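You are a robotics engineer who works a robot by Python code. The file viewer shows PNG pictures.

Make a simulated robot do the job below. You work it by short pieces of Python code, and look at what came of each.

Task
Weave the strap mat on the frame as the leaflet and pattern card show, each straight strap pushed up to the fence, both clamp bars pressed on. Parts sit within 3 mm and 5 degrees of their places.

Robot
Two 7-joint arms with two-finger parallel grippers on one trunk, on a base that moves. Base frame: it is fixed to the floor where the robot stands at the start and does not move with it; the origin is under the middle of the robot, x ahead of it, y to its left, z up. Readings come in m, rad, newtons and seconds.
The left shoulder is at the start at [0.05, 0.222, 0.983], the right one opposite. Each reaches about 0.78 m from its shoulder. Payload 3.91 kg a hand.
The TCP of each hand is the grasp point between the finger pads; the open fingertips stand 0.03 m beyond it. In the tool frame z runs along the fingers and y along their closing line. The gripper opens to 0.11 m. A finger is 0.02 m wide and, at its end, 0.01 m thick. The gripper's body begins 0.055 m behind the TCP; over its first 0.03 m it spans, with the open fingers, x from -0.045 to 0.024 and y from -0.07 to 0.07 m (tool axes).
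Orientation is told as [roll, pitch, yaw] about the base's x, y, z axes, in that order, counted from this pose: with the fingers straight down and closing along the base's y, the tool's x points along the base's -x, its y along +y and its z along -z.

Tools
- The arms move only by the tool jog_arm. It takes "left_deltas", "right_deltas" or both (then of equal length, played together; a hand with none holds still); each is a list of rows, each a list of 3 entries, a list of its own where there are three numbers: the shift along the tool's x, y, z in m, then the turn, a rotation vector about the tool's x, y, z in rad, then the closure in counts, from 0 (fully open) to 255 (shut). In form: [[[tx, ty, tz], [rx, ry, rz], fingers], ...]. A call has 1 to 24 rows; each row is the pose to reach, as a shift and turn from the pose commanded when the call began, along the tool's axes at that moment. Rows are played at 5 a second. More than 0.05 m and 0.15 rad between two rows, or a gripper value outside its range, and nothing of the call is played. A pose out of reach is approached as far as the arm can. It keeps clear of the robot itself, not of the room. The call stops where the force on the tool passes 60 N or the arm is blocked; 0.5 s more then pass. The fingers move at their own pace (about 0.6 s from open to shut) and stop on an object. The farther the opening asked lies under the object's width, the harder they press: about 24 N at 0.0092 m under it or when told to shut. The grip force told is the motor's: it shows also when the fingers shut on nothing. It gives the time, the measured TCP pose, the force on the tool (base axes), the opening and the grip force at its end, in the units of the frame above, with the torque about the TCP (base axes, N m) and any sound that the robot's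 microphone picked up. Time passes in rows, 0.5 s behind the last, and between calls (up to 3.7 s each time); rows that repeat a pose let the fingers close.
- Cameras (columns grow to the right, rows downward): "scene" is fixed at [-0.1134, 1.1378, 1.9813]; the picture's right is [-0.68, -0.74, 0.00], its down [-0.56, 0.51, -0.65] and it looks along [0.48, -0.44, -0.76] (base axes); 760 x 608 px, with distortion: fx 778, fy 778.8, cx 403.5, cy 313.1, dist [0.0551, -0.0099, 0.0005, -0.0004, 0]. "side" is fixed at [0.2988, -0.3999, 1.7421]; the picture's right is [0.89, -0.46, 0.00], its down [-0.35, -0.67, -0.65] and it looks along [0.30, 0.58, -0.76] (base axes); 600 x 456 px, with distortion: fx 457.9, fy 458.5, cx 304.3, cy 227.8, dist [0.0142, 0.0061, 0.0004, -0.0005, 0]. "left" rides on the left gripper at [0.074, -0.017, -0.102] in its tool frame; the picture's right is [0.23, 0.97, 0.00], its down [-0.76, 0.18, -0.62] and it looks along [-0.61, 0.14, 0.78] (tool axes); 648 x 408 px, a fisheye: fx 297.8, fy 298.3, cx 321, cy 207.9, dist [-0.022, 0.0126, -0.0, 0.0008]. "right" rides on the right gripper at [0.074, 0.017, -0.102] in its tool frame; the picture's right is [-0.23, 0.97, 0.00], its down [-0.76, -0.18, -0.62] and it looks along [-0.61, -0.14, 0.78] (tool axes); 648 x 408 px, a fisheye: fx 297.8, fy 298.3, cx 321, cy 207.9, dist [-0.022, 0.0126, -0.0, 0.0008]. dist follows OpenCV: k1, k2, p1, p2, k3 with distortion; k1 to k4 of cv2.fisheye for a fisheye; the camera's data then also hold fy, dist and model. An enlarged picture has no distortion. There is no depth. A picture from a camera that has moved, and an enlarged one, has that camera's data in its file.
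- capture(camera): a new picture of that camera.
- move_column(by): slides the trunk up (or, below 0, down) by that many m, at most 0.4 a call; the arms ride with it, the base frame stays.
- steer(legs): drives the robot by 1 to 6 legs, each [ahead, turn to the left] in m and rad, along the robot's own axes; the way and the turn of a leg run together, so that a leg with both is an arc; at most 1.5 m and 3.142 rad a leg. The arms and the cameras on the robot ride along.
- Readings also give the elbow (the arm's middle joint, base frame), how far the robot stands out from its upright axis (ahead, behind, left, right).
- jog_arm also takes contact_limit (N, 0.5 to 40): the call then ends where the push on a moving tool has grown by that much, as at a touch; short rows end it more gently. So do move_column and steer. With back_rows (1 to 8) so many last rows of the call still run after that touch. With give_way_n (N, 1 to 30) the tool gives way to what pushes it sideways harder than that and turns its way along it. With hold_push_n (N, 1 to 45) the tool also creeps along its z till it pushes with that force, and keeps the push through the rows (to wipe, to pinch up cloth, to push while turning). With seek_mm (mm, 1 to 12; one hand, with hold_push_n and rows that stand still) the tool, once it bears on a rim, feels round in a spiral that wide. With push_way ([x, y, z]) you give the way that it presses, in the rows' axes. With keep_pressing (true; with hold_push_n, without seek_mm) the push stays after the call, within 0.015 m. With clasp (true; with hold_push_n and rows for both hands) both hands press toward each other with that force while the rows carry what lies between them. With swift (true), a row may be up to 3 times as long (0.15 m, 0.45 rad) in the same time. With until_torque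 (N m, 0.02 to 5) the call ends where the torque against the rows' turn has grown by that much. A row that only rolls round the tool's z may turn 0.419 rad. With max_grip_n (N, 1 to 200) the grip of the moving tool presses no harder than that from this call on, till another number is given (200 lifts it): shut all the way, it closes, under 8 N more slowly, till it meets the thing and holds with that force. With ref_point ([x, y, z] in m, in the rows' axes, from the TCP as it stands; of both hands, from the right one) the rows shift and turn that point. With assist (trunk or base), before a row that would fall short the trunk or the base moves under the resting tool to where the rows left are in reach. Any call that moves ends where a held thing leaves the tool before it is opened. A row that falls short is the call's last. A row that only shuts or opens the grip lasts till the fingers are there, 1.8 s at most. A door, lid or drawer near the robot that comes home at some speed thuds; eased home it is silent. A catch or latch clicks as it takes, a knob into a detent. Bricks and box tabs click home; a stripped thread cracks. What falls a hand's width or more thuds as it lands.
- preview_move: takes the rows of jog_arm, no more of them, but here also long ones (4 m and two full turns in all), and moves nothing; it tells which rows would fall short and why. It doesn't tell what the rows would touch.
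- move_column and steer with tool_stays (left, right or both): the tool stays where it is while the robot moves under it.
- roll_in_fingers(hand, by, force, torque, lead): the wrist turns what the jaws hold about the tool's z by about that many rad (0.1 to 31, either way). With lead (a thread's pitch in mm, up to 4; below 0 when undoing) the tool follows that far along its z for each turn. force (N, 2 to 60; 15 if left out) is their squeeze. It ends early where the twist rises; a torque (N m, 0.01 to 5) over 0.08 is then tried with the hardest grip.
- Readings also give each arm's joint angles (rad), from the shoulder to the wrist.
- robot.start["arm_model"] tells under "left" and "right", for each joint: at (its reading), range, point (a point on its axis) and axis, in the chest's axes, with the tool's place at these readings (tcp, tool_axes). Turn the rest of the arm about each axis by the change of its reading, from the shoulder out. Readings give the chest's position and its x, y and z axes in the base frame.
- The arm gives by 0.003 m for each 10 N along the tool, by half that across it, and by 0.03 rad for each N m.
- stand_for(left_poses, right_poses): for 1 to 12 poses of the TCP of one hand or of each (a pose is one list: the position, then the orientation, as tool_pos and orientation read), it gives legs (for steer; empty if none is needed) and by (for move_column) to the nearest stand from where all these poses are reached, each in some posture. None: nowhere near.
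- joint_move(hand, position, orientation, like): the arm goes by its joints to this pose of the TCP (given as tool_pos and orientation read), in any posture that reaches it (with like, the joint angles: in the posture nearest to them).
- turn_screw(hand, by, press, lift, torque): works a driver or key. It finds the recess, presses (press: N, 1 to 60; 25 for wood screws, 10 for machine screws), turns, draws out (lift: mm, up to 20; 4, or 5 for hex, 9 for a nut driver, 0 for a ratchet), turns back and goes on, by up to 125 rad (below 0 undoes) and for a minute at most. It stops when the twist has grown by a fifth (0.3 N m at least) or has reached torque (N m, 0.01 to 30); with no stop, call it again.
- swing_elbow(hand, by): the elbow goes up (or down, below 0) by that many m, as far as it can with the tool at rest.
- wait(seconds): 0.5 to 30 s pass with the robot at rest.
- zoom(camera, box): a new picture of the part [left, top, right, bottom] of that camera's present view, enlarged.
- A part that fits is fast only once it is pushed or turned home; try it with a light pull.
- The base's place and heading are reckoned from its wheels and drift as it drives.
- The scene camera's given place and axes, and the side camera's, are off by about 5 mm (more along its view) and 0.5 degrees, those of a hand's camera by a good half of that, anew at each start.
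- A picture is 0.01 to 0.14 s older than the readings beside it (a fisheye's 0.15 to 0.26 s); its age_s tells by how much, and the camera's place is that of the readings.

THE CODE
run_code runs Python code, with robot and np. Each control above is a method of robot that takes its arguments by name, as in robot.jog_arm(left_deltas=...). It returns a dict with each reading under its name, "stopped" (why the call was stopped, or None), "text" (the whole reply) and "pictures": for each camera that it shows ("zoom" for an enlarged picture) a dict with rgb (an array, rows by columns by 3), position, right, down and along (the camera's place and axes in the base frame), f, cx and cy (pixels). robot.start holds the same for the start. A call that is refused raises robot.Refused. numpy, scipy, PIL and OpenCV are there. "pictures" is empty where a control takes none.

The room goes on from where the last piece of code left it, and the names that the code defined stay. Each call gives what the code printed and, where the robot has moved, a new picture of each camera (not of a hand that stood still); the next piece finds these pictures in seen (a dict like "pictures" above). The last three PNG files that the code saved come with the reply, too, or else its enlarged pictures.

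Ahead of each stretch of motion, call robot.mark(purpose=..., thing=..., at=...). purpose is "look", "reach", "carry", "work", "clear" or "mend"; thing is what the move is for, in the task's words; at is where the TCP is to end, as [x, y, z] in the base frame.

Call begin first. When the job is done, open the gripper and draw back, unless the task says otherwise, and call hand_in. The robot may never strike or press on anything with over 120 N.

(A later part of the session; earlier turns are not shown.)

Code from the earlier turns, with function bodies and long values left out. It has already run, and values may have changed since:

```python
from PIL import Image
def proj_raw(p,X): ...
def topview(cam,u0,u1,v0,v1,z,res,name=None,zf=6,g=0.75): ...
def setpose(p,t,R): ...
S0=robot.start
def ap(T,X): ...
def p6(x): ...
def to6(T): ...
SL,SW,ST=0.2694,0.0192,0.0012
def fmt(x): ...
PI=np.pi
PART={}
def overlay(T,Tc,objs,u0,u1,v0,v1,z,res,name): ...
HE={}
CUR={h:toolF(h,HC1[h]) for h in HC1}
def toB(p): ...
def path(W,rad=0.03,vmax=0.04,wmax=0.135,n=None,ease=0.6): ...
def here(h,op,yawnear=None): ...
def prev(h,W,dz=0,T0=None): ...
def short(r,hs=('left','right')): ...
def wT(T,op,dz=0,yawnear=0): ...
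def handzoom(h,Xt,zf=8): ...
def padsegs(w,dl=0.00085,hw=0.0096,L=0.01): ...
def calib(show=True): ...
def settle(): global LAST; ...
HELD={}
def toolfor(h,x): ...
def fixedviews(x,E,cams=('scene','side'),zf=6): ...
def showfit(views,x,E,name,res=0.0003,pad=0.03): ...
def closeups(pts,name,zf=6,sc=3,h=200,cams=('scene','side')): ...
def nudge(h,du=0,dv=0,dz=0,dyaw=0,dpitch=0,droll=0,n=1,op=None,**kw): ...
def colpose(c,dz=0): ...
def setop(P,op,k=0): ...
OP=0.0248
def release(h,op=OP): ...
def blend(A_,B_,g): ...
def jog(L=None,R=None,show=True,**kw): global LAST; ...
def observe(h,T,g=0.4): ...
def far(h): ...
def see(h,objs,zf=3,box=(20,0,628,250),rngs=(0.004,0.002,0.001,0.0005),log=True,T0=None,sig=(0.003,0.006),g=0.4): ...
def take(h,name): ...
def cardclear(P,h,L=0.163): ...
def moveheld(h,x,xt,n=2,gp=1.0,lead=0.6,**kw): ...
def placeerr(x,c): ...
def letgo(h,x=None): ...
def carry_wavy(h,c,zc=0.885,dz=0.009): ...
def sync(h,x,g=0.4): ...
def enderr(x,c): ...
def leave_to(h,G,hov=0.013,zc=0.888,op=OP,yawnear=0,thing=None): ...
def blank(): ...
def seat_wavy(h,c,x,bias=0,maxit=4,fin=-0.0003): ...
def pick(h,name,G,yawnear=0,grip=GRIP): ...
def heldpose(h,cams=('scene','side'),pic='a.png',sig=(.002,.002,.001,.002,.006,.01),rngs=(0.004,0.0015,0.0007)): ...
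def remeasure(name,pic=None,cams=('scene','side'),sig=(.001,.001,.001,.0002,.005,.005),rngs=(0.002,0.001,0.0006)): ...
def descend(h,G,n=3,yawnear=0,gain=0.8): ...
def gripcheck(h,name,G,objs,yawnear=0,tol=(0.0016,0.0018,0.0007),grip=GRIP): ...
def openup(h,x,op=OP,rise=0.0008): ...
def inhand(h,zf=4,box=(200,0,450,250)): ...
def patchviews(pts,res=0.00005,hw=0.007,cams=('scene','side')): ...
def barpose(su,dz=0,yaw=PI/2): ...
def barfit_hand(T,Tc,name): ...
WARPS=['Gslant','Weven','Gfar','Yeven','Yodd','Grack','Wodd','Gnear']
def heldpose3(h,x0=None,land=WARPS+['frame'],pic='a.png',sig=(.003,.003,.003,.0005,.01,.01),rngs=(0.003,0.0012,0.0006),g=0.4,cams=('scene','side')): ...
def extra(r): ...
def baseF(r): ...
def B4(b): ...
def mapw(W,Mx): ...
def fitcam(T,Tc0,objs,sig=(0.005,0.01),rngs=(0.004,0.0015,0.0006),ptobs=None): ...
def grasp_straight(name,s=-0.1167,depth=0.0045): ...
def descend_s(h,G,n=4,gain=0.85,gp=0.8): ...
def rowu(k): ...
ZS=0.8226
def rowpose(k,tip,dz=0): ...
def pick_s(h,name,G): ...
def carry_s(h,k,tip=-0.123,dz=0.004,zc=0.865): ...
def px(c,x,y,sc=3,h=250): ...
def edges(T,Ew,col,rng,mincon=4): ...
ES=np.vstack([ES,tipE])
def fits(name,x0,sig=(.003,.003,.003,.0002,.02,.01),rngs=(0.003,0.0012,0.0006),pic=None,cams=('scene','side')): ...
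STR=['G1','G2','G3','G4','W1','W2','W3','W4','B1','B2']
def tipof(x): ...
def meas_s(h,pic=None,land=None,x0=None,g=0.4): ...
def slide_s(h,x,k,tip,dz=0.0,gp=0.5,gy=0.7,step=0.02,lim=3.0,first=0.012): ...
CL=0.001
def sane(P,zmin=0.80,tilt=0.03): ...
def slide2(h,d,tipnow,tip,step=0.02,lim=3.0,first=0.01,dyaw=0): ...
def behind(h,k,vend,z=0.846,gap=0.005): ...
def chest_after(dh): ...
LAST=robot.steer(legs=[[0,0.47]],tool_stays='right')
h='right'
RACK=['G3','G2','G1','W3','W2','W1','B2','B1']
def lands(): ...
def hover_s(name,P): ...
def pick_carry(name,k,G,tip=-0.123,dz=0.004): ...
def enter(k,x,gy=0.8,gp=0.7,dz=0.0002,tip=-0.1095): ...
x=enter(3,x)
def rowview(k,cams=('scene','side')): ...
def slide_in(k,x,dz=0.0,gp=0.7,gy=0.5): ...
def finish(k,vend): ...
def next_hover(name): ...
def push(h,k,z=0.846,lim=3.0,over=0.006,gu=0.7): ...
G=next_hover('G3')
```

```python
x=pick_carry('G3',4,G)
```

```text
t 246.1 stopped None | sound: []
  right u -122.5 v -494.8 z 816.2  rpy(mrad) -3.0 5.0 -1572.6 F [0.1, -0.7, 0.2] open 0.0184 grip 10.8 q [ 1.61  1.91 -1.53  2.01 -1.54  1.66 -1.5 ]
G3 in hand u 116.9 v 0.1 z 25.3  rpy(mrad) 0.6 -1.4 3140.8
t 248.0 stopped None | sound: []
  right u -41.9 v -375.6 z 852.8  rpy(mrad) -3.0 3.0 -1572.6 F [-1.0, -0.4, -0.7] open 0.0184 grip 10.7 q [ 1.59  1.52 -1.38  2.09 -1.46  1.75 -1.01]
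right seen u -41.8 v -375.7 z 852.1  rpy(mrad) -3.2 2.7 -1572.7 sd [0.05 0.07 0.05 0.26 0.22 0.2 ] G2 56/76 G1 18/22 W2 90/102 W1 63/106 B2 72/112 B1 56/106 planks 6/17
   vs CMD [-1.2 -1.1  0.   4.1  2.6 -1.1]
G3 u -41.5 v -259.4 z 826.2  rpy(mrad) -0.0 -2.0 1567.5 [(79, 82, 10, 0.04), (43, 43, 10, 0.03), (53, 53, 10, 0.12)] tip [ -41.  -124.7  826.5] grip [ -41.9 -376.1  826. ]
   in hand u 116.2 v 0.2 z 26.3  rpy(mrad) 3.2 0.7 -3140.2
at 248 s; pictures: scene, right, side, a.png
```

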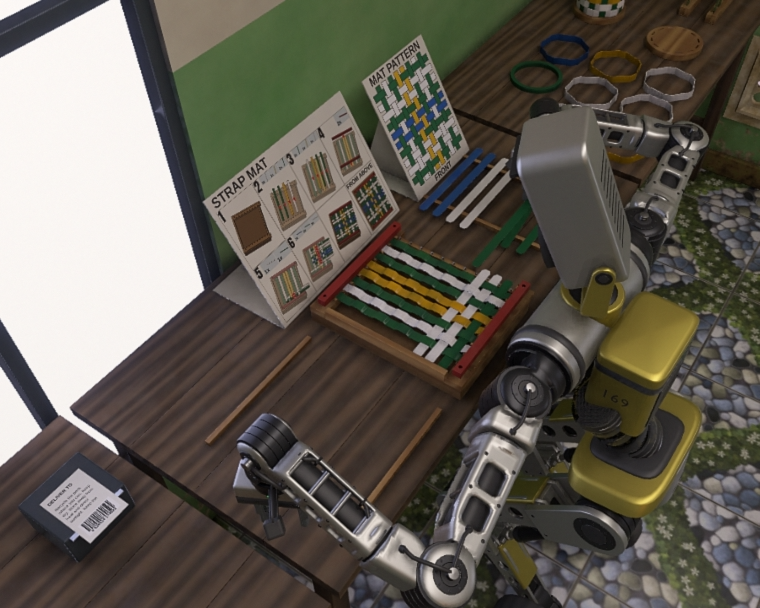

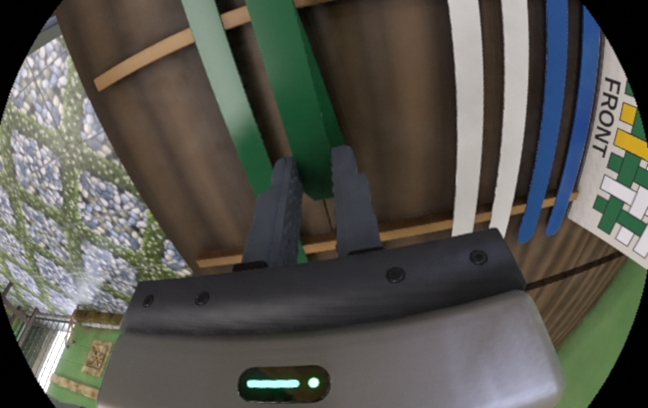

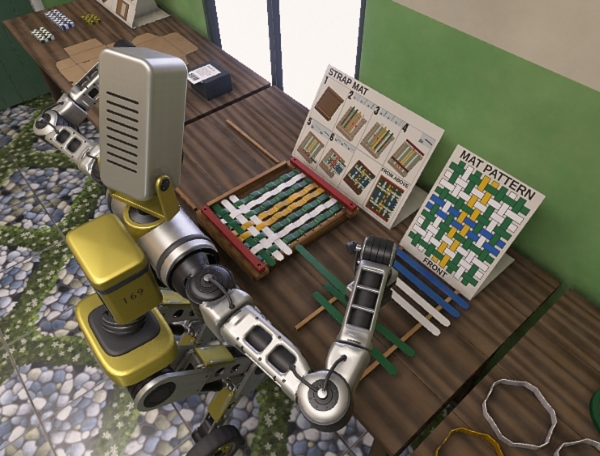

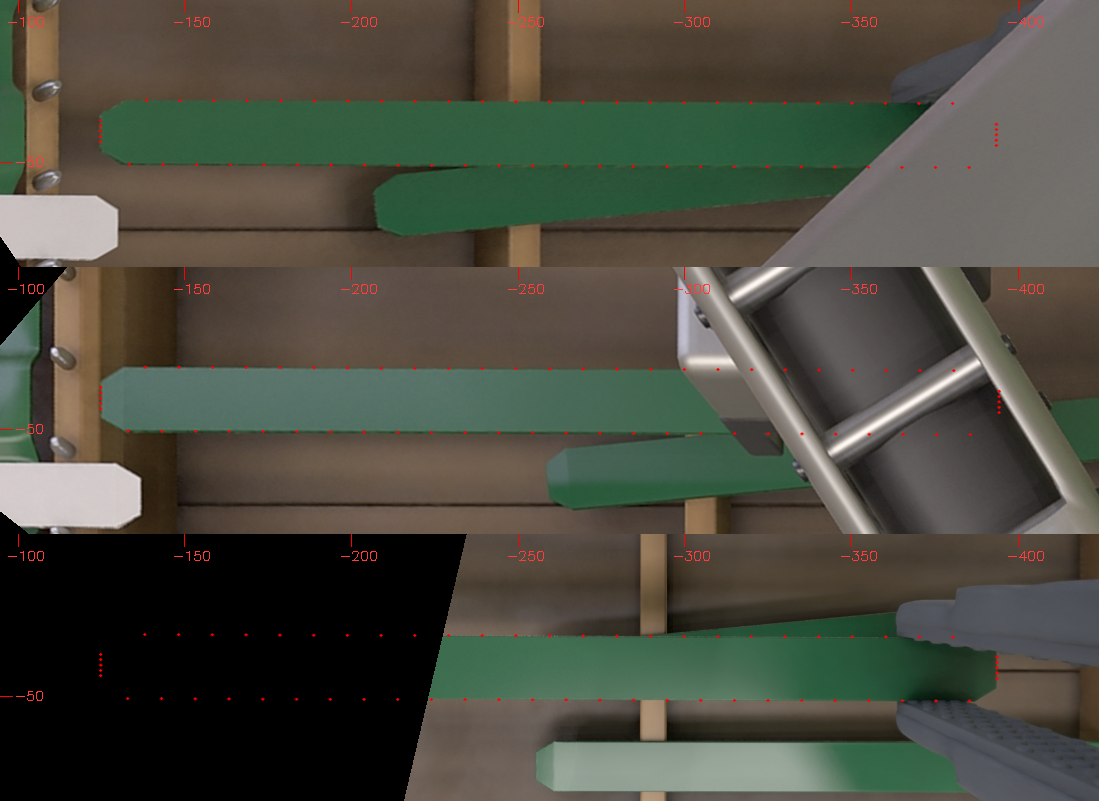

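```python
x=enter(4,x)
assert abs(x[4])<0.008 and abs(x[5]-PI/2)<0.008 and abs(tipof(x)[2]-ZS)<0.001
xp=slide_in(4,x)
```

```text
t 249.3 stopped None | sound: []
  right u -42.7 v -360.6 z 849.8  rpy(mrad) -3.0 3.0 -1572.6 F [0.1, -0.3, 0.2] open 0.0184 grip 9.9 q [ 1.58  1.49 -1.38  2.11 -1.46  1.74 -0.96]
right seen u -41.0 v -361.5 z 848.7  rpy(mrad) -3.2 2.3 -1572.5 sd [0.05 0.06 0.05 0.24 0.22 0.2 ] G2 52/69 G1 18/20 W2 79/95 W1 57/99 B2 86/122 B1 60/109 planks 10/19
   vs CMD [-1.1 -1.8 -0.2  3.4  1.6 -3.1]
G3 u -40.6 v -245.3 z 822.7  rpy(mrad) -0.0 -0.9 1567.5 [(81, 83, 10, 0.04), (43, 43, 10, 0.02), (55, 55, 8, 0.12)] tip [ -40.2 -110.6  822.8] grip [ -41.  -362.   822.6]
   in hand u 116.2 v 0.2 z 26.3  rpy(mrad) 3.3 1.4 -3140.0
t 258.7 stopped None | sound: []
  right u -40.1 v -146.4 z 848.5  rpy(mrad) -1.0 4.0 -1564.6 F [-0.1, 0.3, -0.4] open 0.0184 grip 10.7 q [ 1.66  0.84 -1.46  2.23 -1.41  1.67 -0.2 ]
right seen u -40.6 v -148.7 z 848.1  rpy(mrad) -0.6 4.8 -1565.1 sd [0.06 0.07 0.05 0.61 0.22 0.21] Gslant 0/0 Weven 0/0 Gfar 0/0 Yeven 0/0 Yodd 10/30 Grack 0/2 Wodd 54/66 Gnear 41/66 barR 42/46 barL 11/23 planks 18/40 G4 19/43 W3 37/47 W4 13/45
   vs CMD [-0.3 -1.3 -0.2  5.2 -1.6  3.9]
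pred u -41.1 v -32.4 z 822.4  rpy(mrad) -2.7 -3.5 1574.9 end [ -40.5 -167.1  821.9]
t 259.2 stopped None | sound: []
  right u -40.1 v -146.4 z 848.5  rpy(mrad) -1.0 4.0 -1564.6 F [-0.3, 0.3, -0.3] open 0.0184 grip 10.8 q [ 1.66  0.84 -1.46  2.23 -1.41  1.67 -0.2 ]
at 259 s; pictures: scene, right, side, b.png, a.png
```

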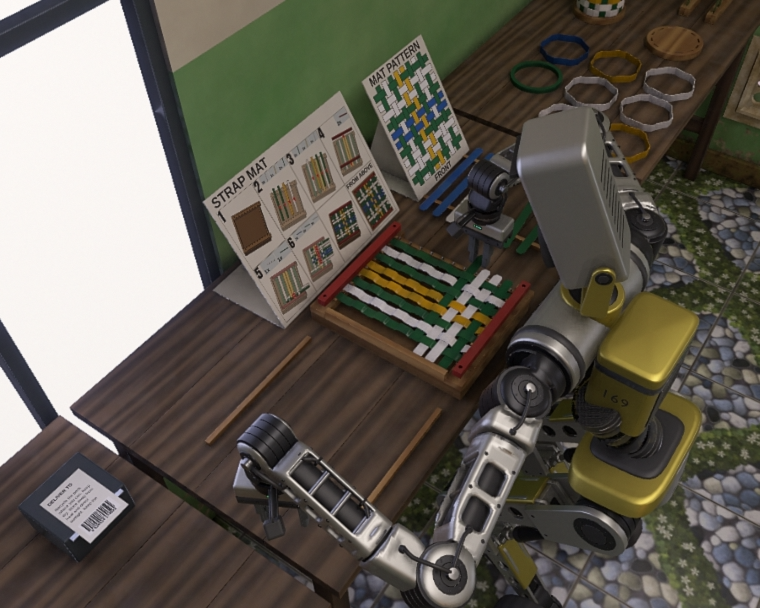

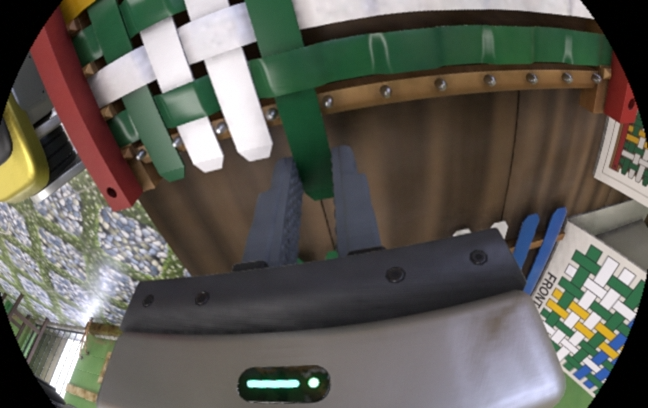

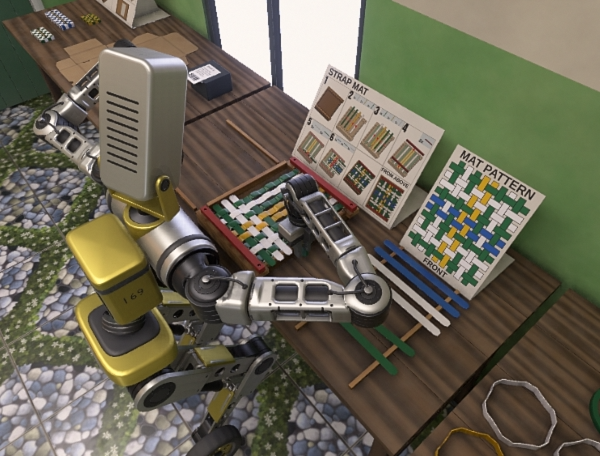

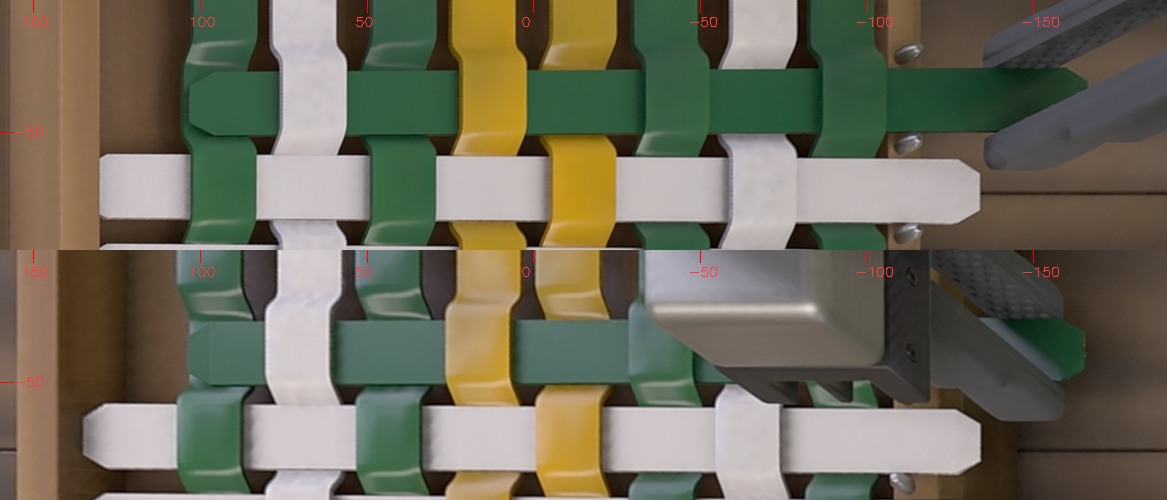

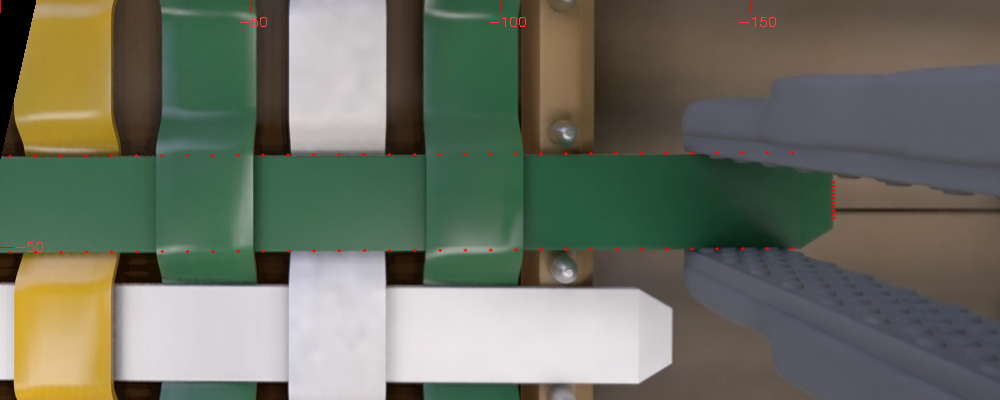

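```python
r=finish(4,-0.1665); t_=tipof(PART['G3']['x']); assert r['stopped'] and t_[1]>0.1345
G=next_hover('B2')
```

```text
!! stopped in row 10 (right hand): the force on the tool changed by as much as was asked; the commanded pose now lies on the row's line, as far along as the tool got ["right joints allow a turn about the tool's z of: [3.142, -2.793]", 'stops so far: 1', "stopped in row 10 (right hand): the force on the tool changed by as much as was asked; the commanded pose now lies on the row's line, as far along as the tool got"]
t 263.9 stopped stopped in row 10 (right hand): the force on the tool changed by as much as was asked; the commanded pose now lies on the row's line, as far along as the tool got | sound: []
  right u -40.2 v -142.4 z 846.8  rpy(mrad) 0.0 -4.0 -1563.6 F [-0.2, -0.1, 0.2] open 0.0002 grip 17.3 q [ 1.65  0.82 -1.47  2.23 -1.43  1.67 -0.18]
G3 u -40.8 v 0.7 z 821.5  rpy(mrad) 0.0 -0.1 1569.5 [(57, 60, 8, 0.09), (27, 32, 10, 0.04)] tip [-40.6 135.4 821.5]
t 266.7 stopped None | sound: []
  right u 129.5 v -496.8 z 826.2  rpy(mrad) -3.0 6.0 -1577.6 F [-0.1, -0.6, 0.2] open 0.0253 grip 0.1 q [ 1.59  1.02 -1.48  0.98 -1.62  1.66 -1.63]
right seen u 130.1 v -496.5 z 826.2  rpy(mrad) -3.1 2.6 -1575.9 sd [0.03 0.07 0.05 0.39 0.17 0.18] G2 40/66 G1 50/73 W2 83/83 W1 66/66 B2 75/75 B1 73/73 planks 25/58
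   vs CMD [-0.3 -1.1 -2.6  2.6  3.1 -5.1]
   want u 130.4 v -495.4 z 815.8  rpy(mrad) 0.0 0.0 -1570.7
at 267 s; pictures: scene, right, side, b.png, a.png
```

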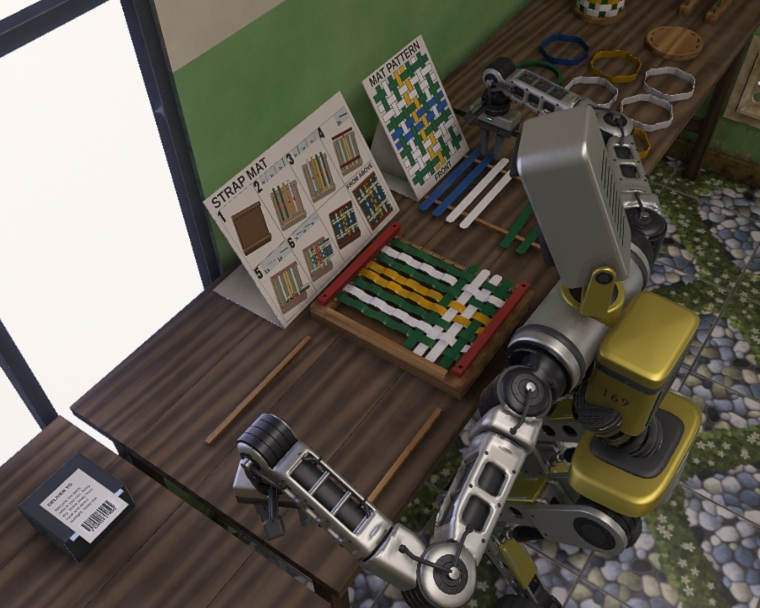

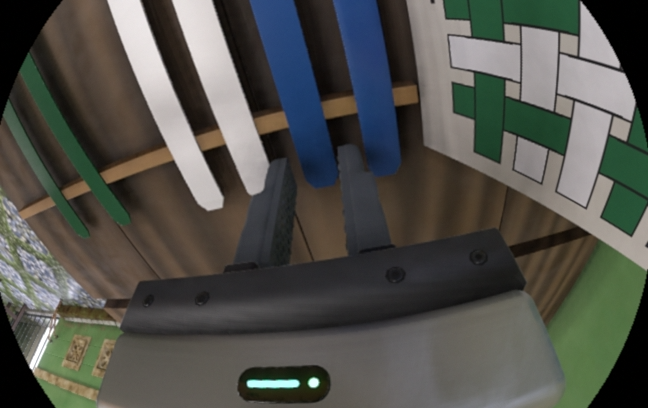

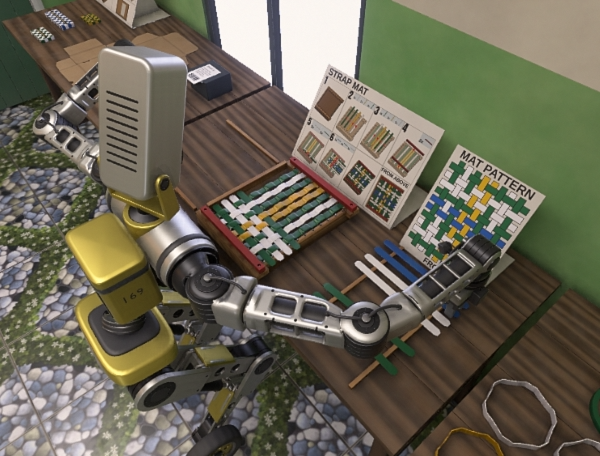

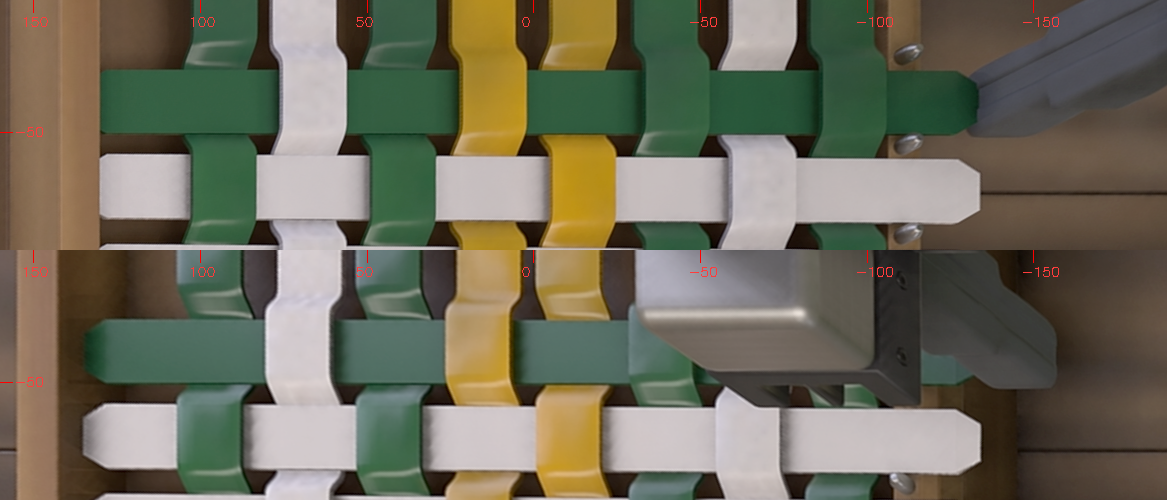

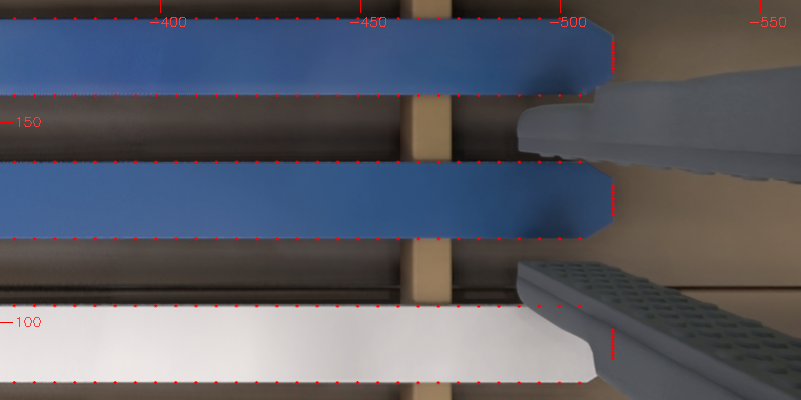

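```python
closeups([[0.18,-0.495,0.885]],'c.png',zf=4,sc=1,h=300)
# outline of the gripper body as the hand camera sees it (tool y extent of the front face at z=-0.055)
raw=setpose(S0['pictures'][h],HE[h][:3,3],HE[h][:3,:3])
for y in (-0.07,-0.06,0.06,0.07): print(y,np.round(proj_raw(raw,np.array([0.024,y,-0.055]))))
x=pick_carry('B2',5,G)
```

```text
-0.07 [111. 280.]
-0.06 [128. 279.]
0.06 [513. 220.]
0.07 [541. 213.]
t 268.8 stopped None | sound: []
  right u 128.7 v -494.3 z 815.8  rpy(mrad) -4.0 5.0 -1568.6 F [-0.5, -0.5, 0.2] open 0.0185 grip 10.7 q [ 1.56  1.03 -1.48  1.   -1.61  1.64 -1.63]
B2 in hand u 116.9 v -0.1 z 25.6  rpy(mrad) 1.9 0.5 3139.5
t 271.1 stopped None | sound: []
  right u -14.5 v -372.1 z 849.1  rpy(mrad) -4.0 5.0 -1575.6 F [0.1, -0.5, 0.9] open 0.0185 grip 10.7 q [ 1.57  1.43 -1.39  2.   -1.49  1.74 -1.01]
right seen u -14.9 v -372.6 z 848.9  rpy(mrad) -0.8 4.1 -1575.4 sd [0.05 0.07 0.03 0.34 0.19 0.21] G2 76/83 G1 63/67 W2 99/100 W1 63/100 B1 71/112 planks 3/22
   vs CMD [-1.4  2.  -3.2  3.6 -1.1 -2.6]
B2 u -13.5 v -256.6 z 824.3  rpy(mrad) -0.2 -0.5 1557.0 [(105, 105, 11, 0.05), (44, 44, 10, 0.02), (62, 63, 6, 0.12)] tip [ -11.6 -122.   824.4] grip [ -15.1 -373.3  824.3]
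   in hand u 115.9 v 1.0 z 25.0  rpy(mrad) 1.1 3.6 -3132.4
at 272 s; pictures: scene, right, side, c.png, a.png
```

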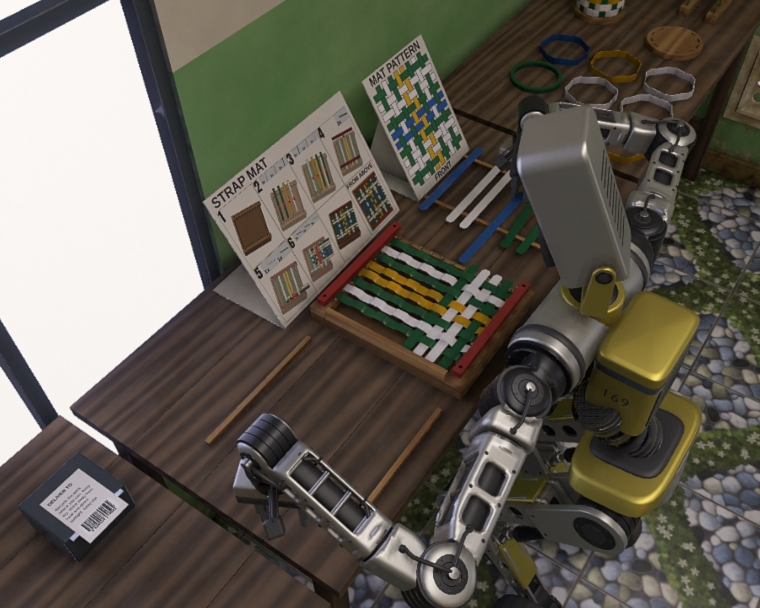

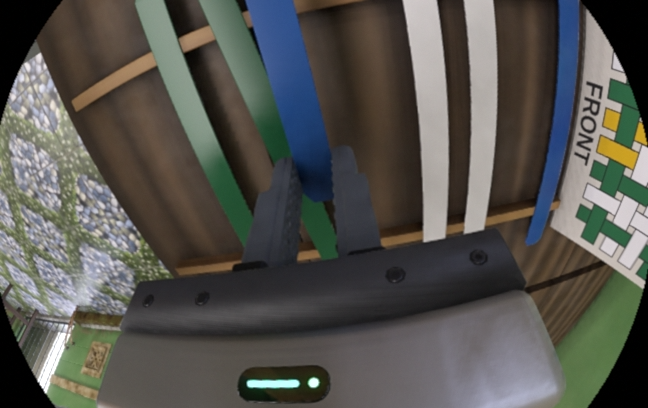

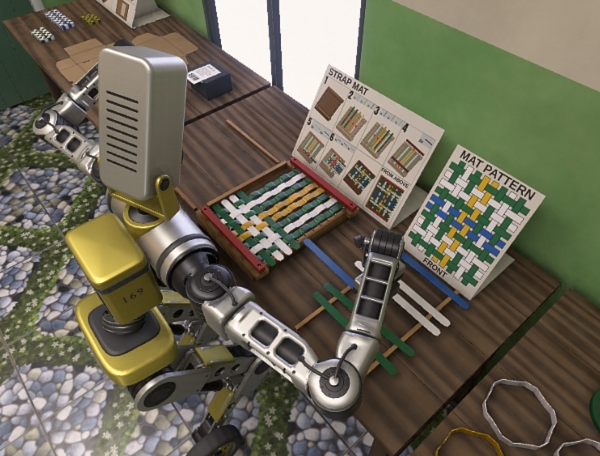

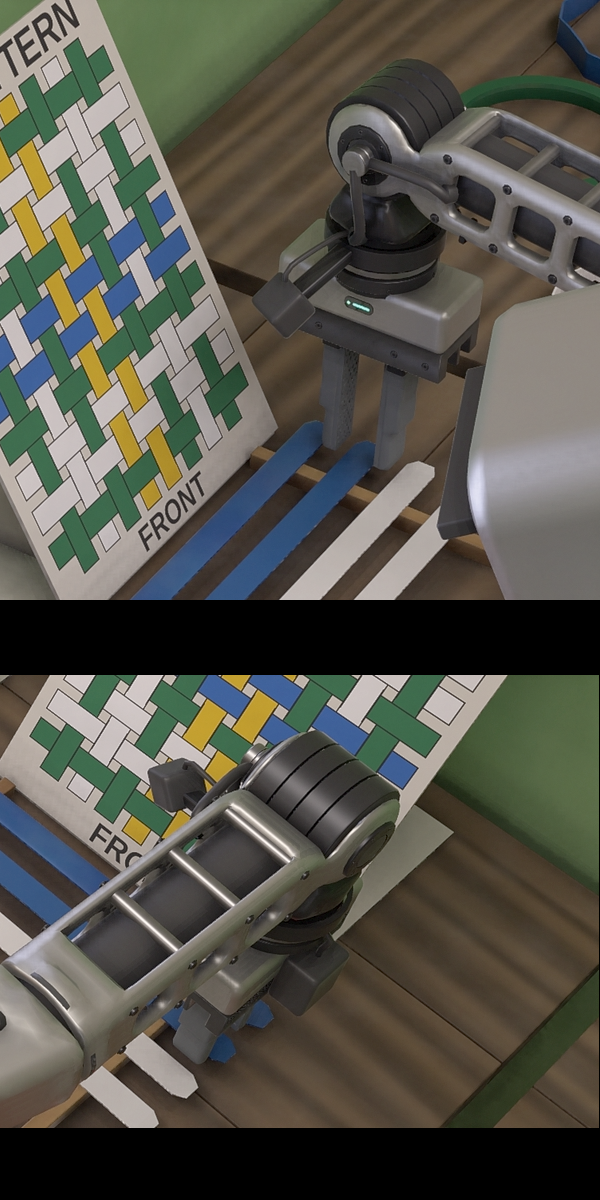

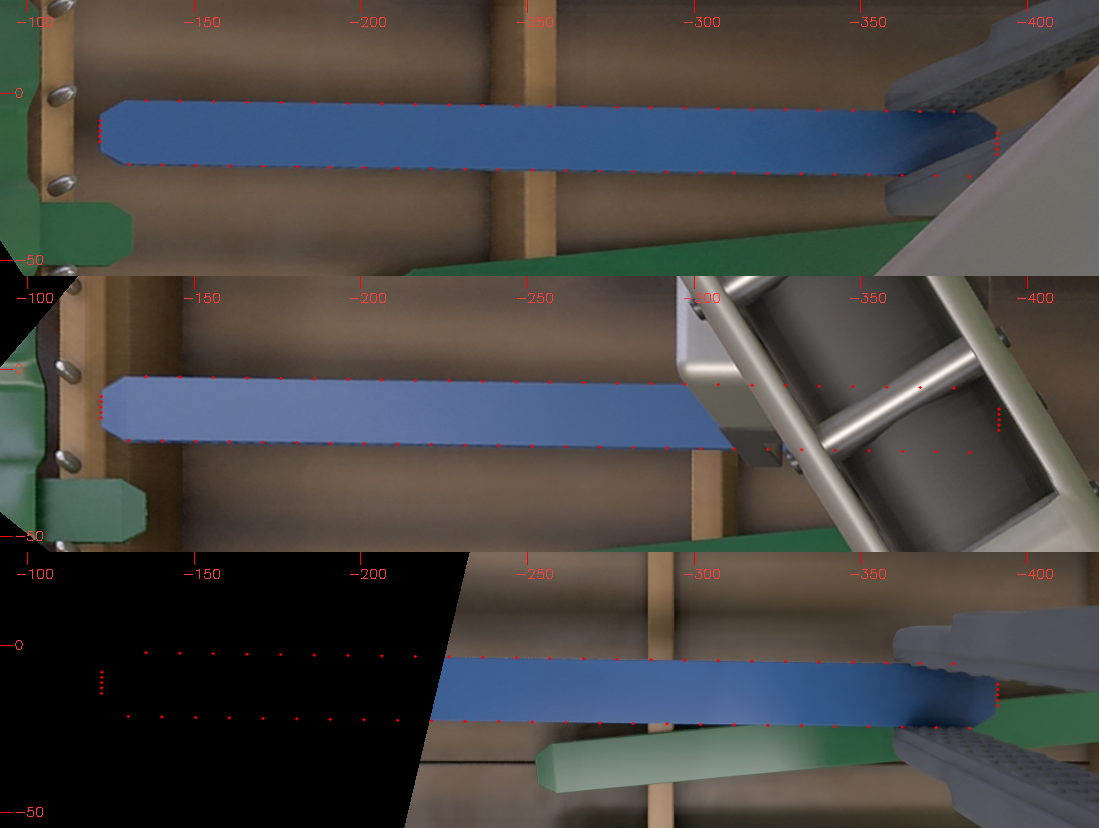

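```python
x=enter(5,x,gy=0.85)
assert abs(x[4])<0.008 and abs(x[5]-PI/2)<0.008 and abs(tipof(x)[2]-ZS)<0.001
xp=slide_in(5,x)
```

```text
t 272.3 stopped None | sound: []
  right u -14.9 v -362.7 z 848.2  rpy(mrad) -5.0 3.0 -1569.6 F [-0.2, 0.1, 0.3] open 0.0185 grip 10.6 q [ 1.57  1.41 -1.39  2.01 -1.49  1.73 -0.99]
right seen u -13.2 v -363.1 z 847.6  rpy(mrad) -1.4 3.6 -1566.6 sd [0.05 0.06 0.03 0.31 0.18 0.2 ] G2 73/81 G1 63/69 W2 93/94 W1 61/94 B1 76/122 planks 1/23
   vs CMD [-0.4 -1.8 -1.7  2.  -0.1 -4.4]
B2 u -12.8 v -246.9 z 823.0  rpy(mrad) -0.5 0.5 1566.0 [(107, 107, 12, 0.05), (44, 44, 10, 0.04), (66, 66, 10, 0.1)] tip [ -12.1 -112.2  822.9] grip [ -13.3 -363.6  823. ]
   in hand u 116.1 v 0.9 z 25.1  rpy(mrad) 1.9 4.0 -3132.6
t 281.8 stopped None | sound: []
  right u -15.1 v -146.1 z 848.6  rpy(mrad) -1.0 3.0 -1561.6 F [1.8, -0.4, -0.2] open 0.0185 grip 10.9 q [ 1.65  0.81 -1.47  2.14 -1.44  1.67 -0.27]
right seen u -14.7 v -149.5 z 847.7  rpy(mrad) 1.2 6.5 -1562.3 sd [0.06 0.06 0.05 0.51 0.21 0.25] Gslant 0/0 Weven 0/0 Gfar 0/0 Yeven 0/0 Yodd 14/37 Grack 5/40 Wodd 52/61 Gnear 44/60 barR 34/45 barL 22/29 planks 22/32 G3 8/38 G4 13/44 W3 39/49 W4 30/40
   vs CMD [-0.7 -2.2 -0.2  3.8 -2.6 -0.8]
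pred u -14.7 v -33.2 z 823.5  rpy(mrad) -3.0 -2.5 1570.2 end [ -14.8 -167.9  823.1]
t 282.4 stopped None | sound: []
  right u -15.1 v -146.0 z 848.6  rpy(mrad) -1.0 3.0 -1561.6 F [2.7, 0.0, -0.6] open 0.0185 grip 10.3 q [ 1.65  0.81 -1.47  2.14 -1.44  1.67 -0.27]
at 282 s; pictures: scene, right, side, b.png, a.png
```

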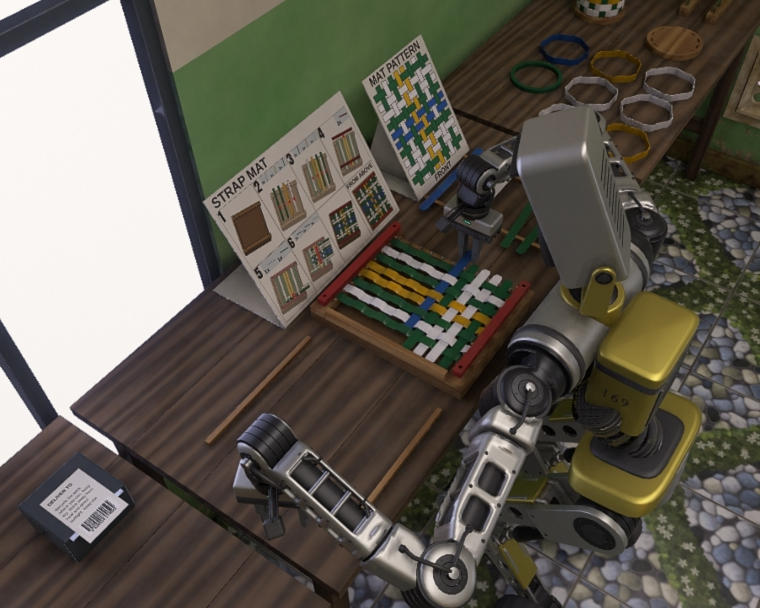

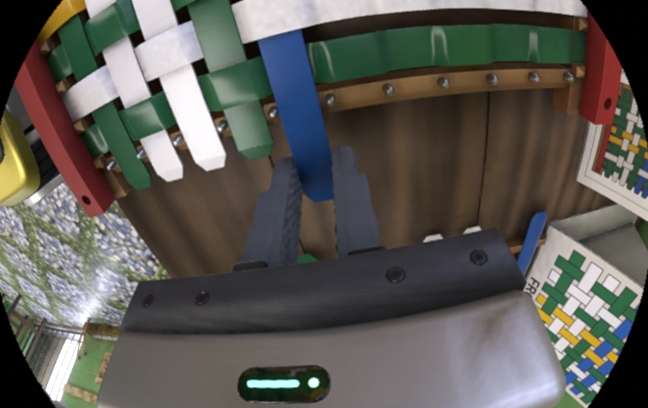

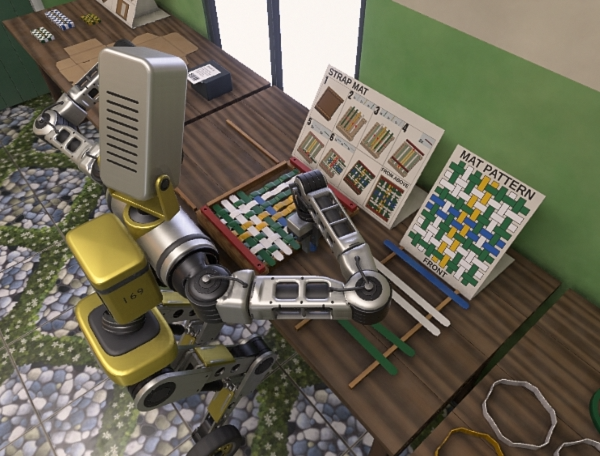

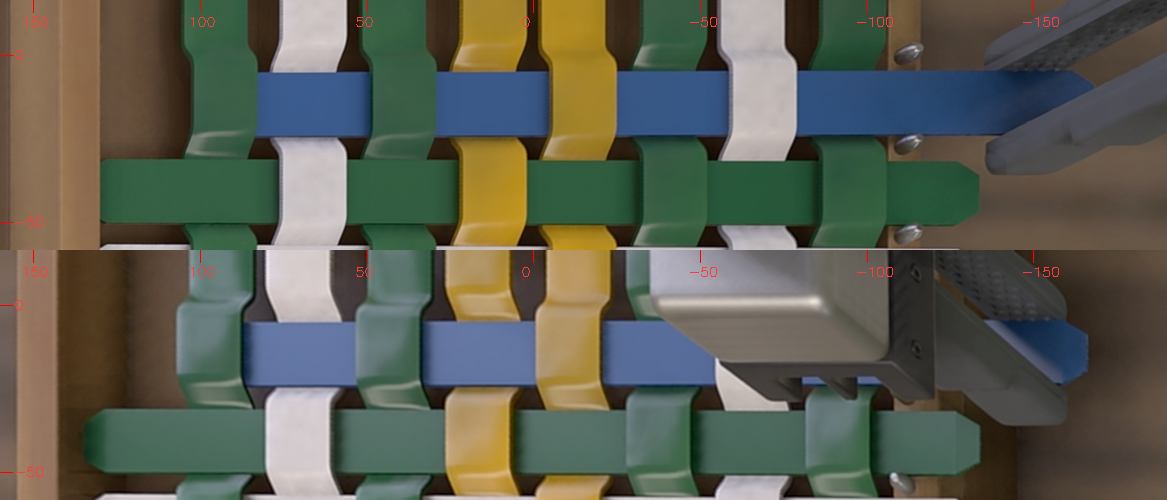

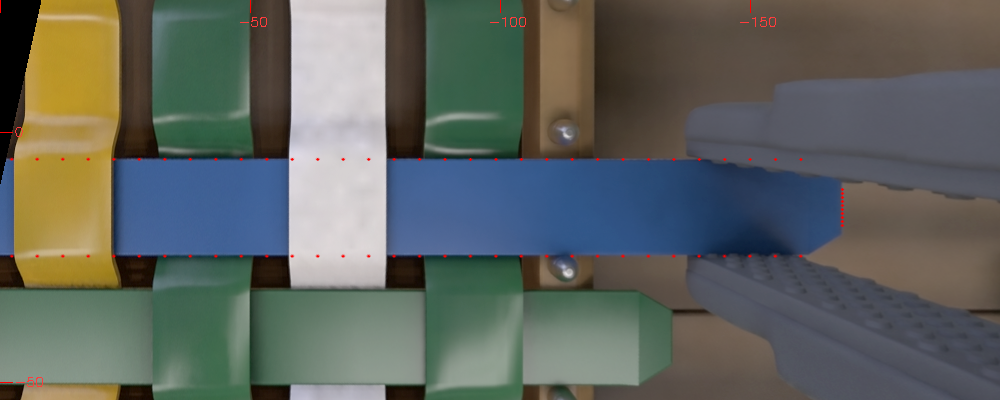

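```python
r=finish(5,-0.1678); t_=tipof(PART['B2']['x']); assert r['stopped'] and t_[1]>0.1345
G=next_hover('B1')
```

```text
!! stopped in row 10 (right hand): the force on the tool changed by as much as was asked; the commanded pose now lies on the row's line, as far along as the tool got ["right joints allow a turn about the tool's z of: [3.316, -2.618]", 'stops so far: 1', "stopped in row 10 (right hand): the force on the tool changed by as much as was asked; the commanded pose now lies on the row's line, as far along as the tool got"]
t 286.9 stopped stopped in row 10 (right hand): the force on the tool changed by as much as was asked; the commanded pose now lies on the row's line, as far along as the tool got | sound: []
  right u -14.3 v -142.5 z 845.8  rpy(mrad) -1.0 3.0 -1559.6 F [0.6, -0.3, 0.6] open 0.0001 grip 17.0 q [ 1.63  0.8  -1.46  2.13 -1.45  1.68 -0.26]
B2 u -13.4 v 0.9 z 821.4  rpy(mrad) 0.0 -0.2 1569.5 [(46, 47, 2, 0.05), (30, 33, 10, 0.05)] tip [-13.3 135.6 821.4]
t 289.5 stopped None | sound: []
  right u 165.7 v -496.7 z 830.9  rpy(mrad) -1.0 6.0 -1569.6 F [-0.1, 0.1, 0.2] open 0.0251 grip 0.0 q [ 1.6   0.84 -1.47  0.68 -1.65  1.67 -1.76]
right seen u 165.5 v -495.7 z 830.7  rpy(mrad) 0.9 -0.9 -1567.9 sd [0.06 0.1  0.14 0.5  0.44 0.2 ] G2 40/60 G1 44/68 W2 85/85 W1 83/83 B1 77/77 planks 1/60
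   vs CMD [-0.7 -0.3  1.9 -0.9 -0.9  3. ]
   want u 166.2 v -495.4 z 815.8  rpy(mrad) 0.0 0.0 -1570.8
at 290 s; pictures: scene, right, side, b.png, a.png
```

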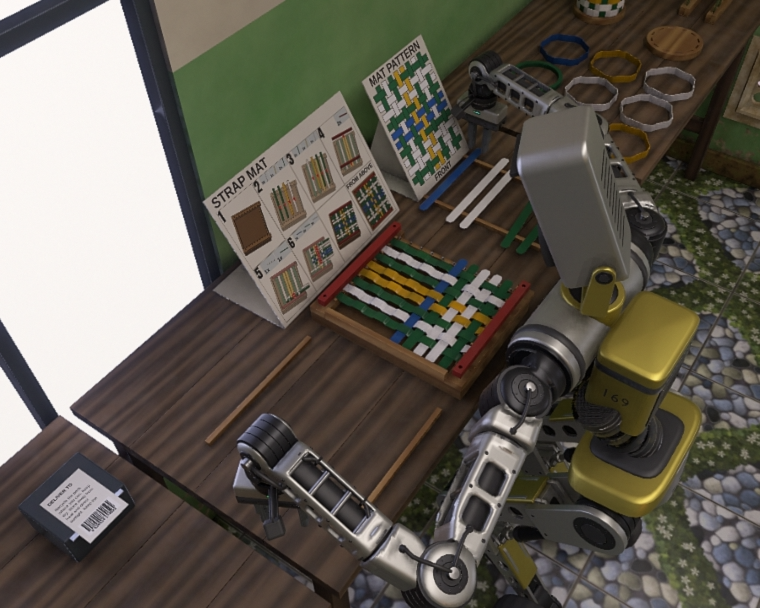

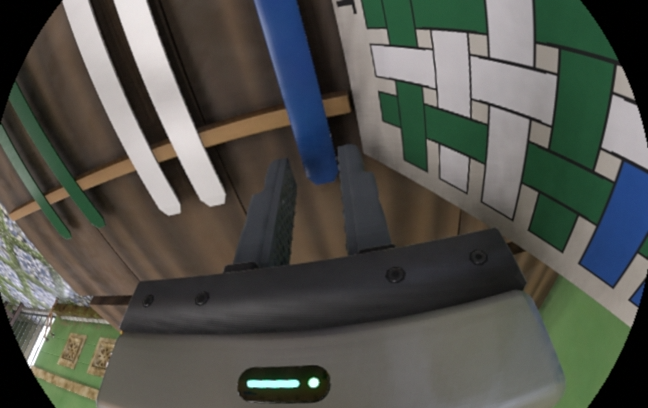

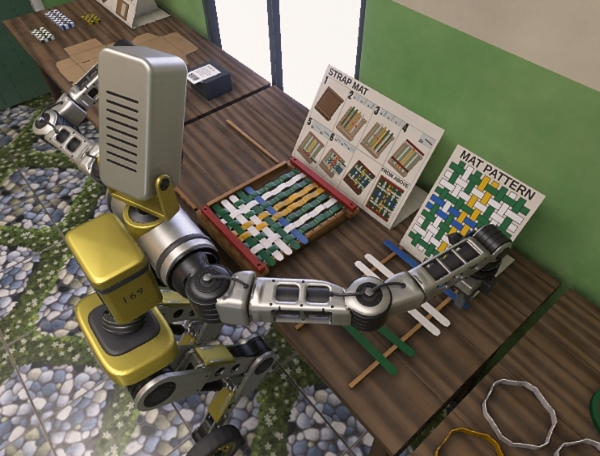

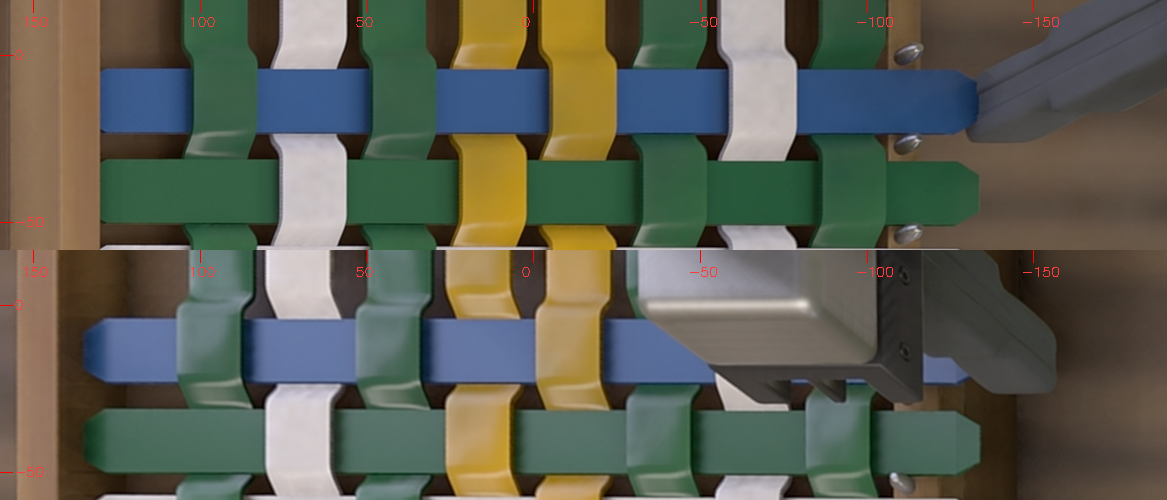

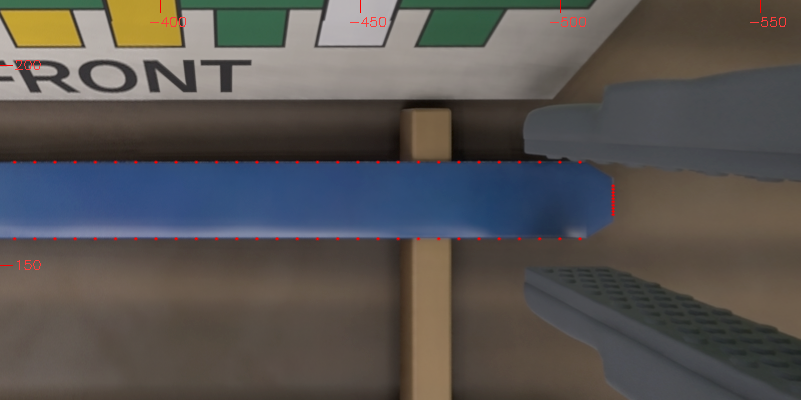

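```python
x=pick_carry('B1',6,G)
```

```text
t 291.7 stopped None | sound: []
  right u 167.0 v -494.6 z 814.8  rpy(mrad) 3.0 1.0 -1569.6 F [1.2, 0.2, -0.2] open 0.0184 grip 10.4 q [ 1.57  0.84 -1.47  0.69 -1.65  1.63 -1.75]
B1 in hand u 116.7 v 0.2 z 25.5  rpy(mrad) -0.6 -0.2 -3140.4
t 293.9 stopped None | sound: []
  right u 14.5 v -372.2 z 851.2  rpy(mrad) 1.0 1.0 -1569.6 F [0.3, 1.6, -1.0] open 0.0184 grip 10.5 q [ 1.57  1.34 -1.38  1.89 -1.51  1.74 -1.04]
right seen u 14.3 v -374.3 z 851.5  rpy(mrad) 1.8 3.5 -1568.5 sd [0.09 0.1  0.04 0.44 0.35 0.37] G2 95/99 G1 73/78 W2 102/102 W1 100/102 planks 7/20
   vs CMD [ 0.9  0.1 -0.6  3.7 -1.3  1.1]
B1 u 13.6 v -257.9 z 827.4  rpy(mrad) -0.1 -0.0 1576.3 [(102, 102, 11, 0.03), (45, 45, 10, 0.03), (66, 66, 10, 0.11)] tip [  12.9 -123.2  827.4] grip [  14.2 -374.6  827.4]
   in hand u 116.4 v -0.5 z 24.5  rpy(mrad) -1.7 3.4 3138.3
at 294 s; pictures: scene, right, side, a.png
```

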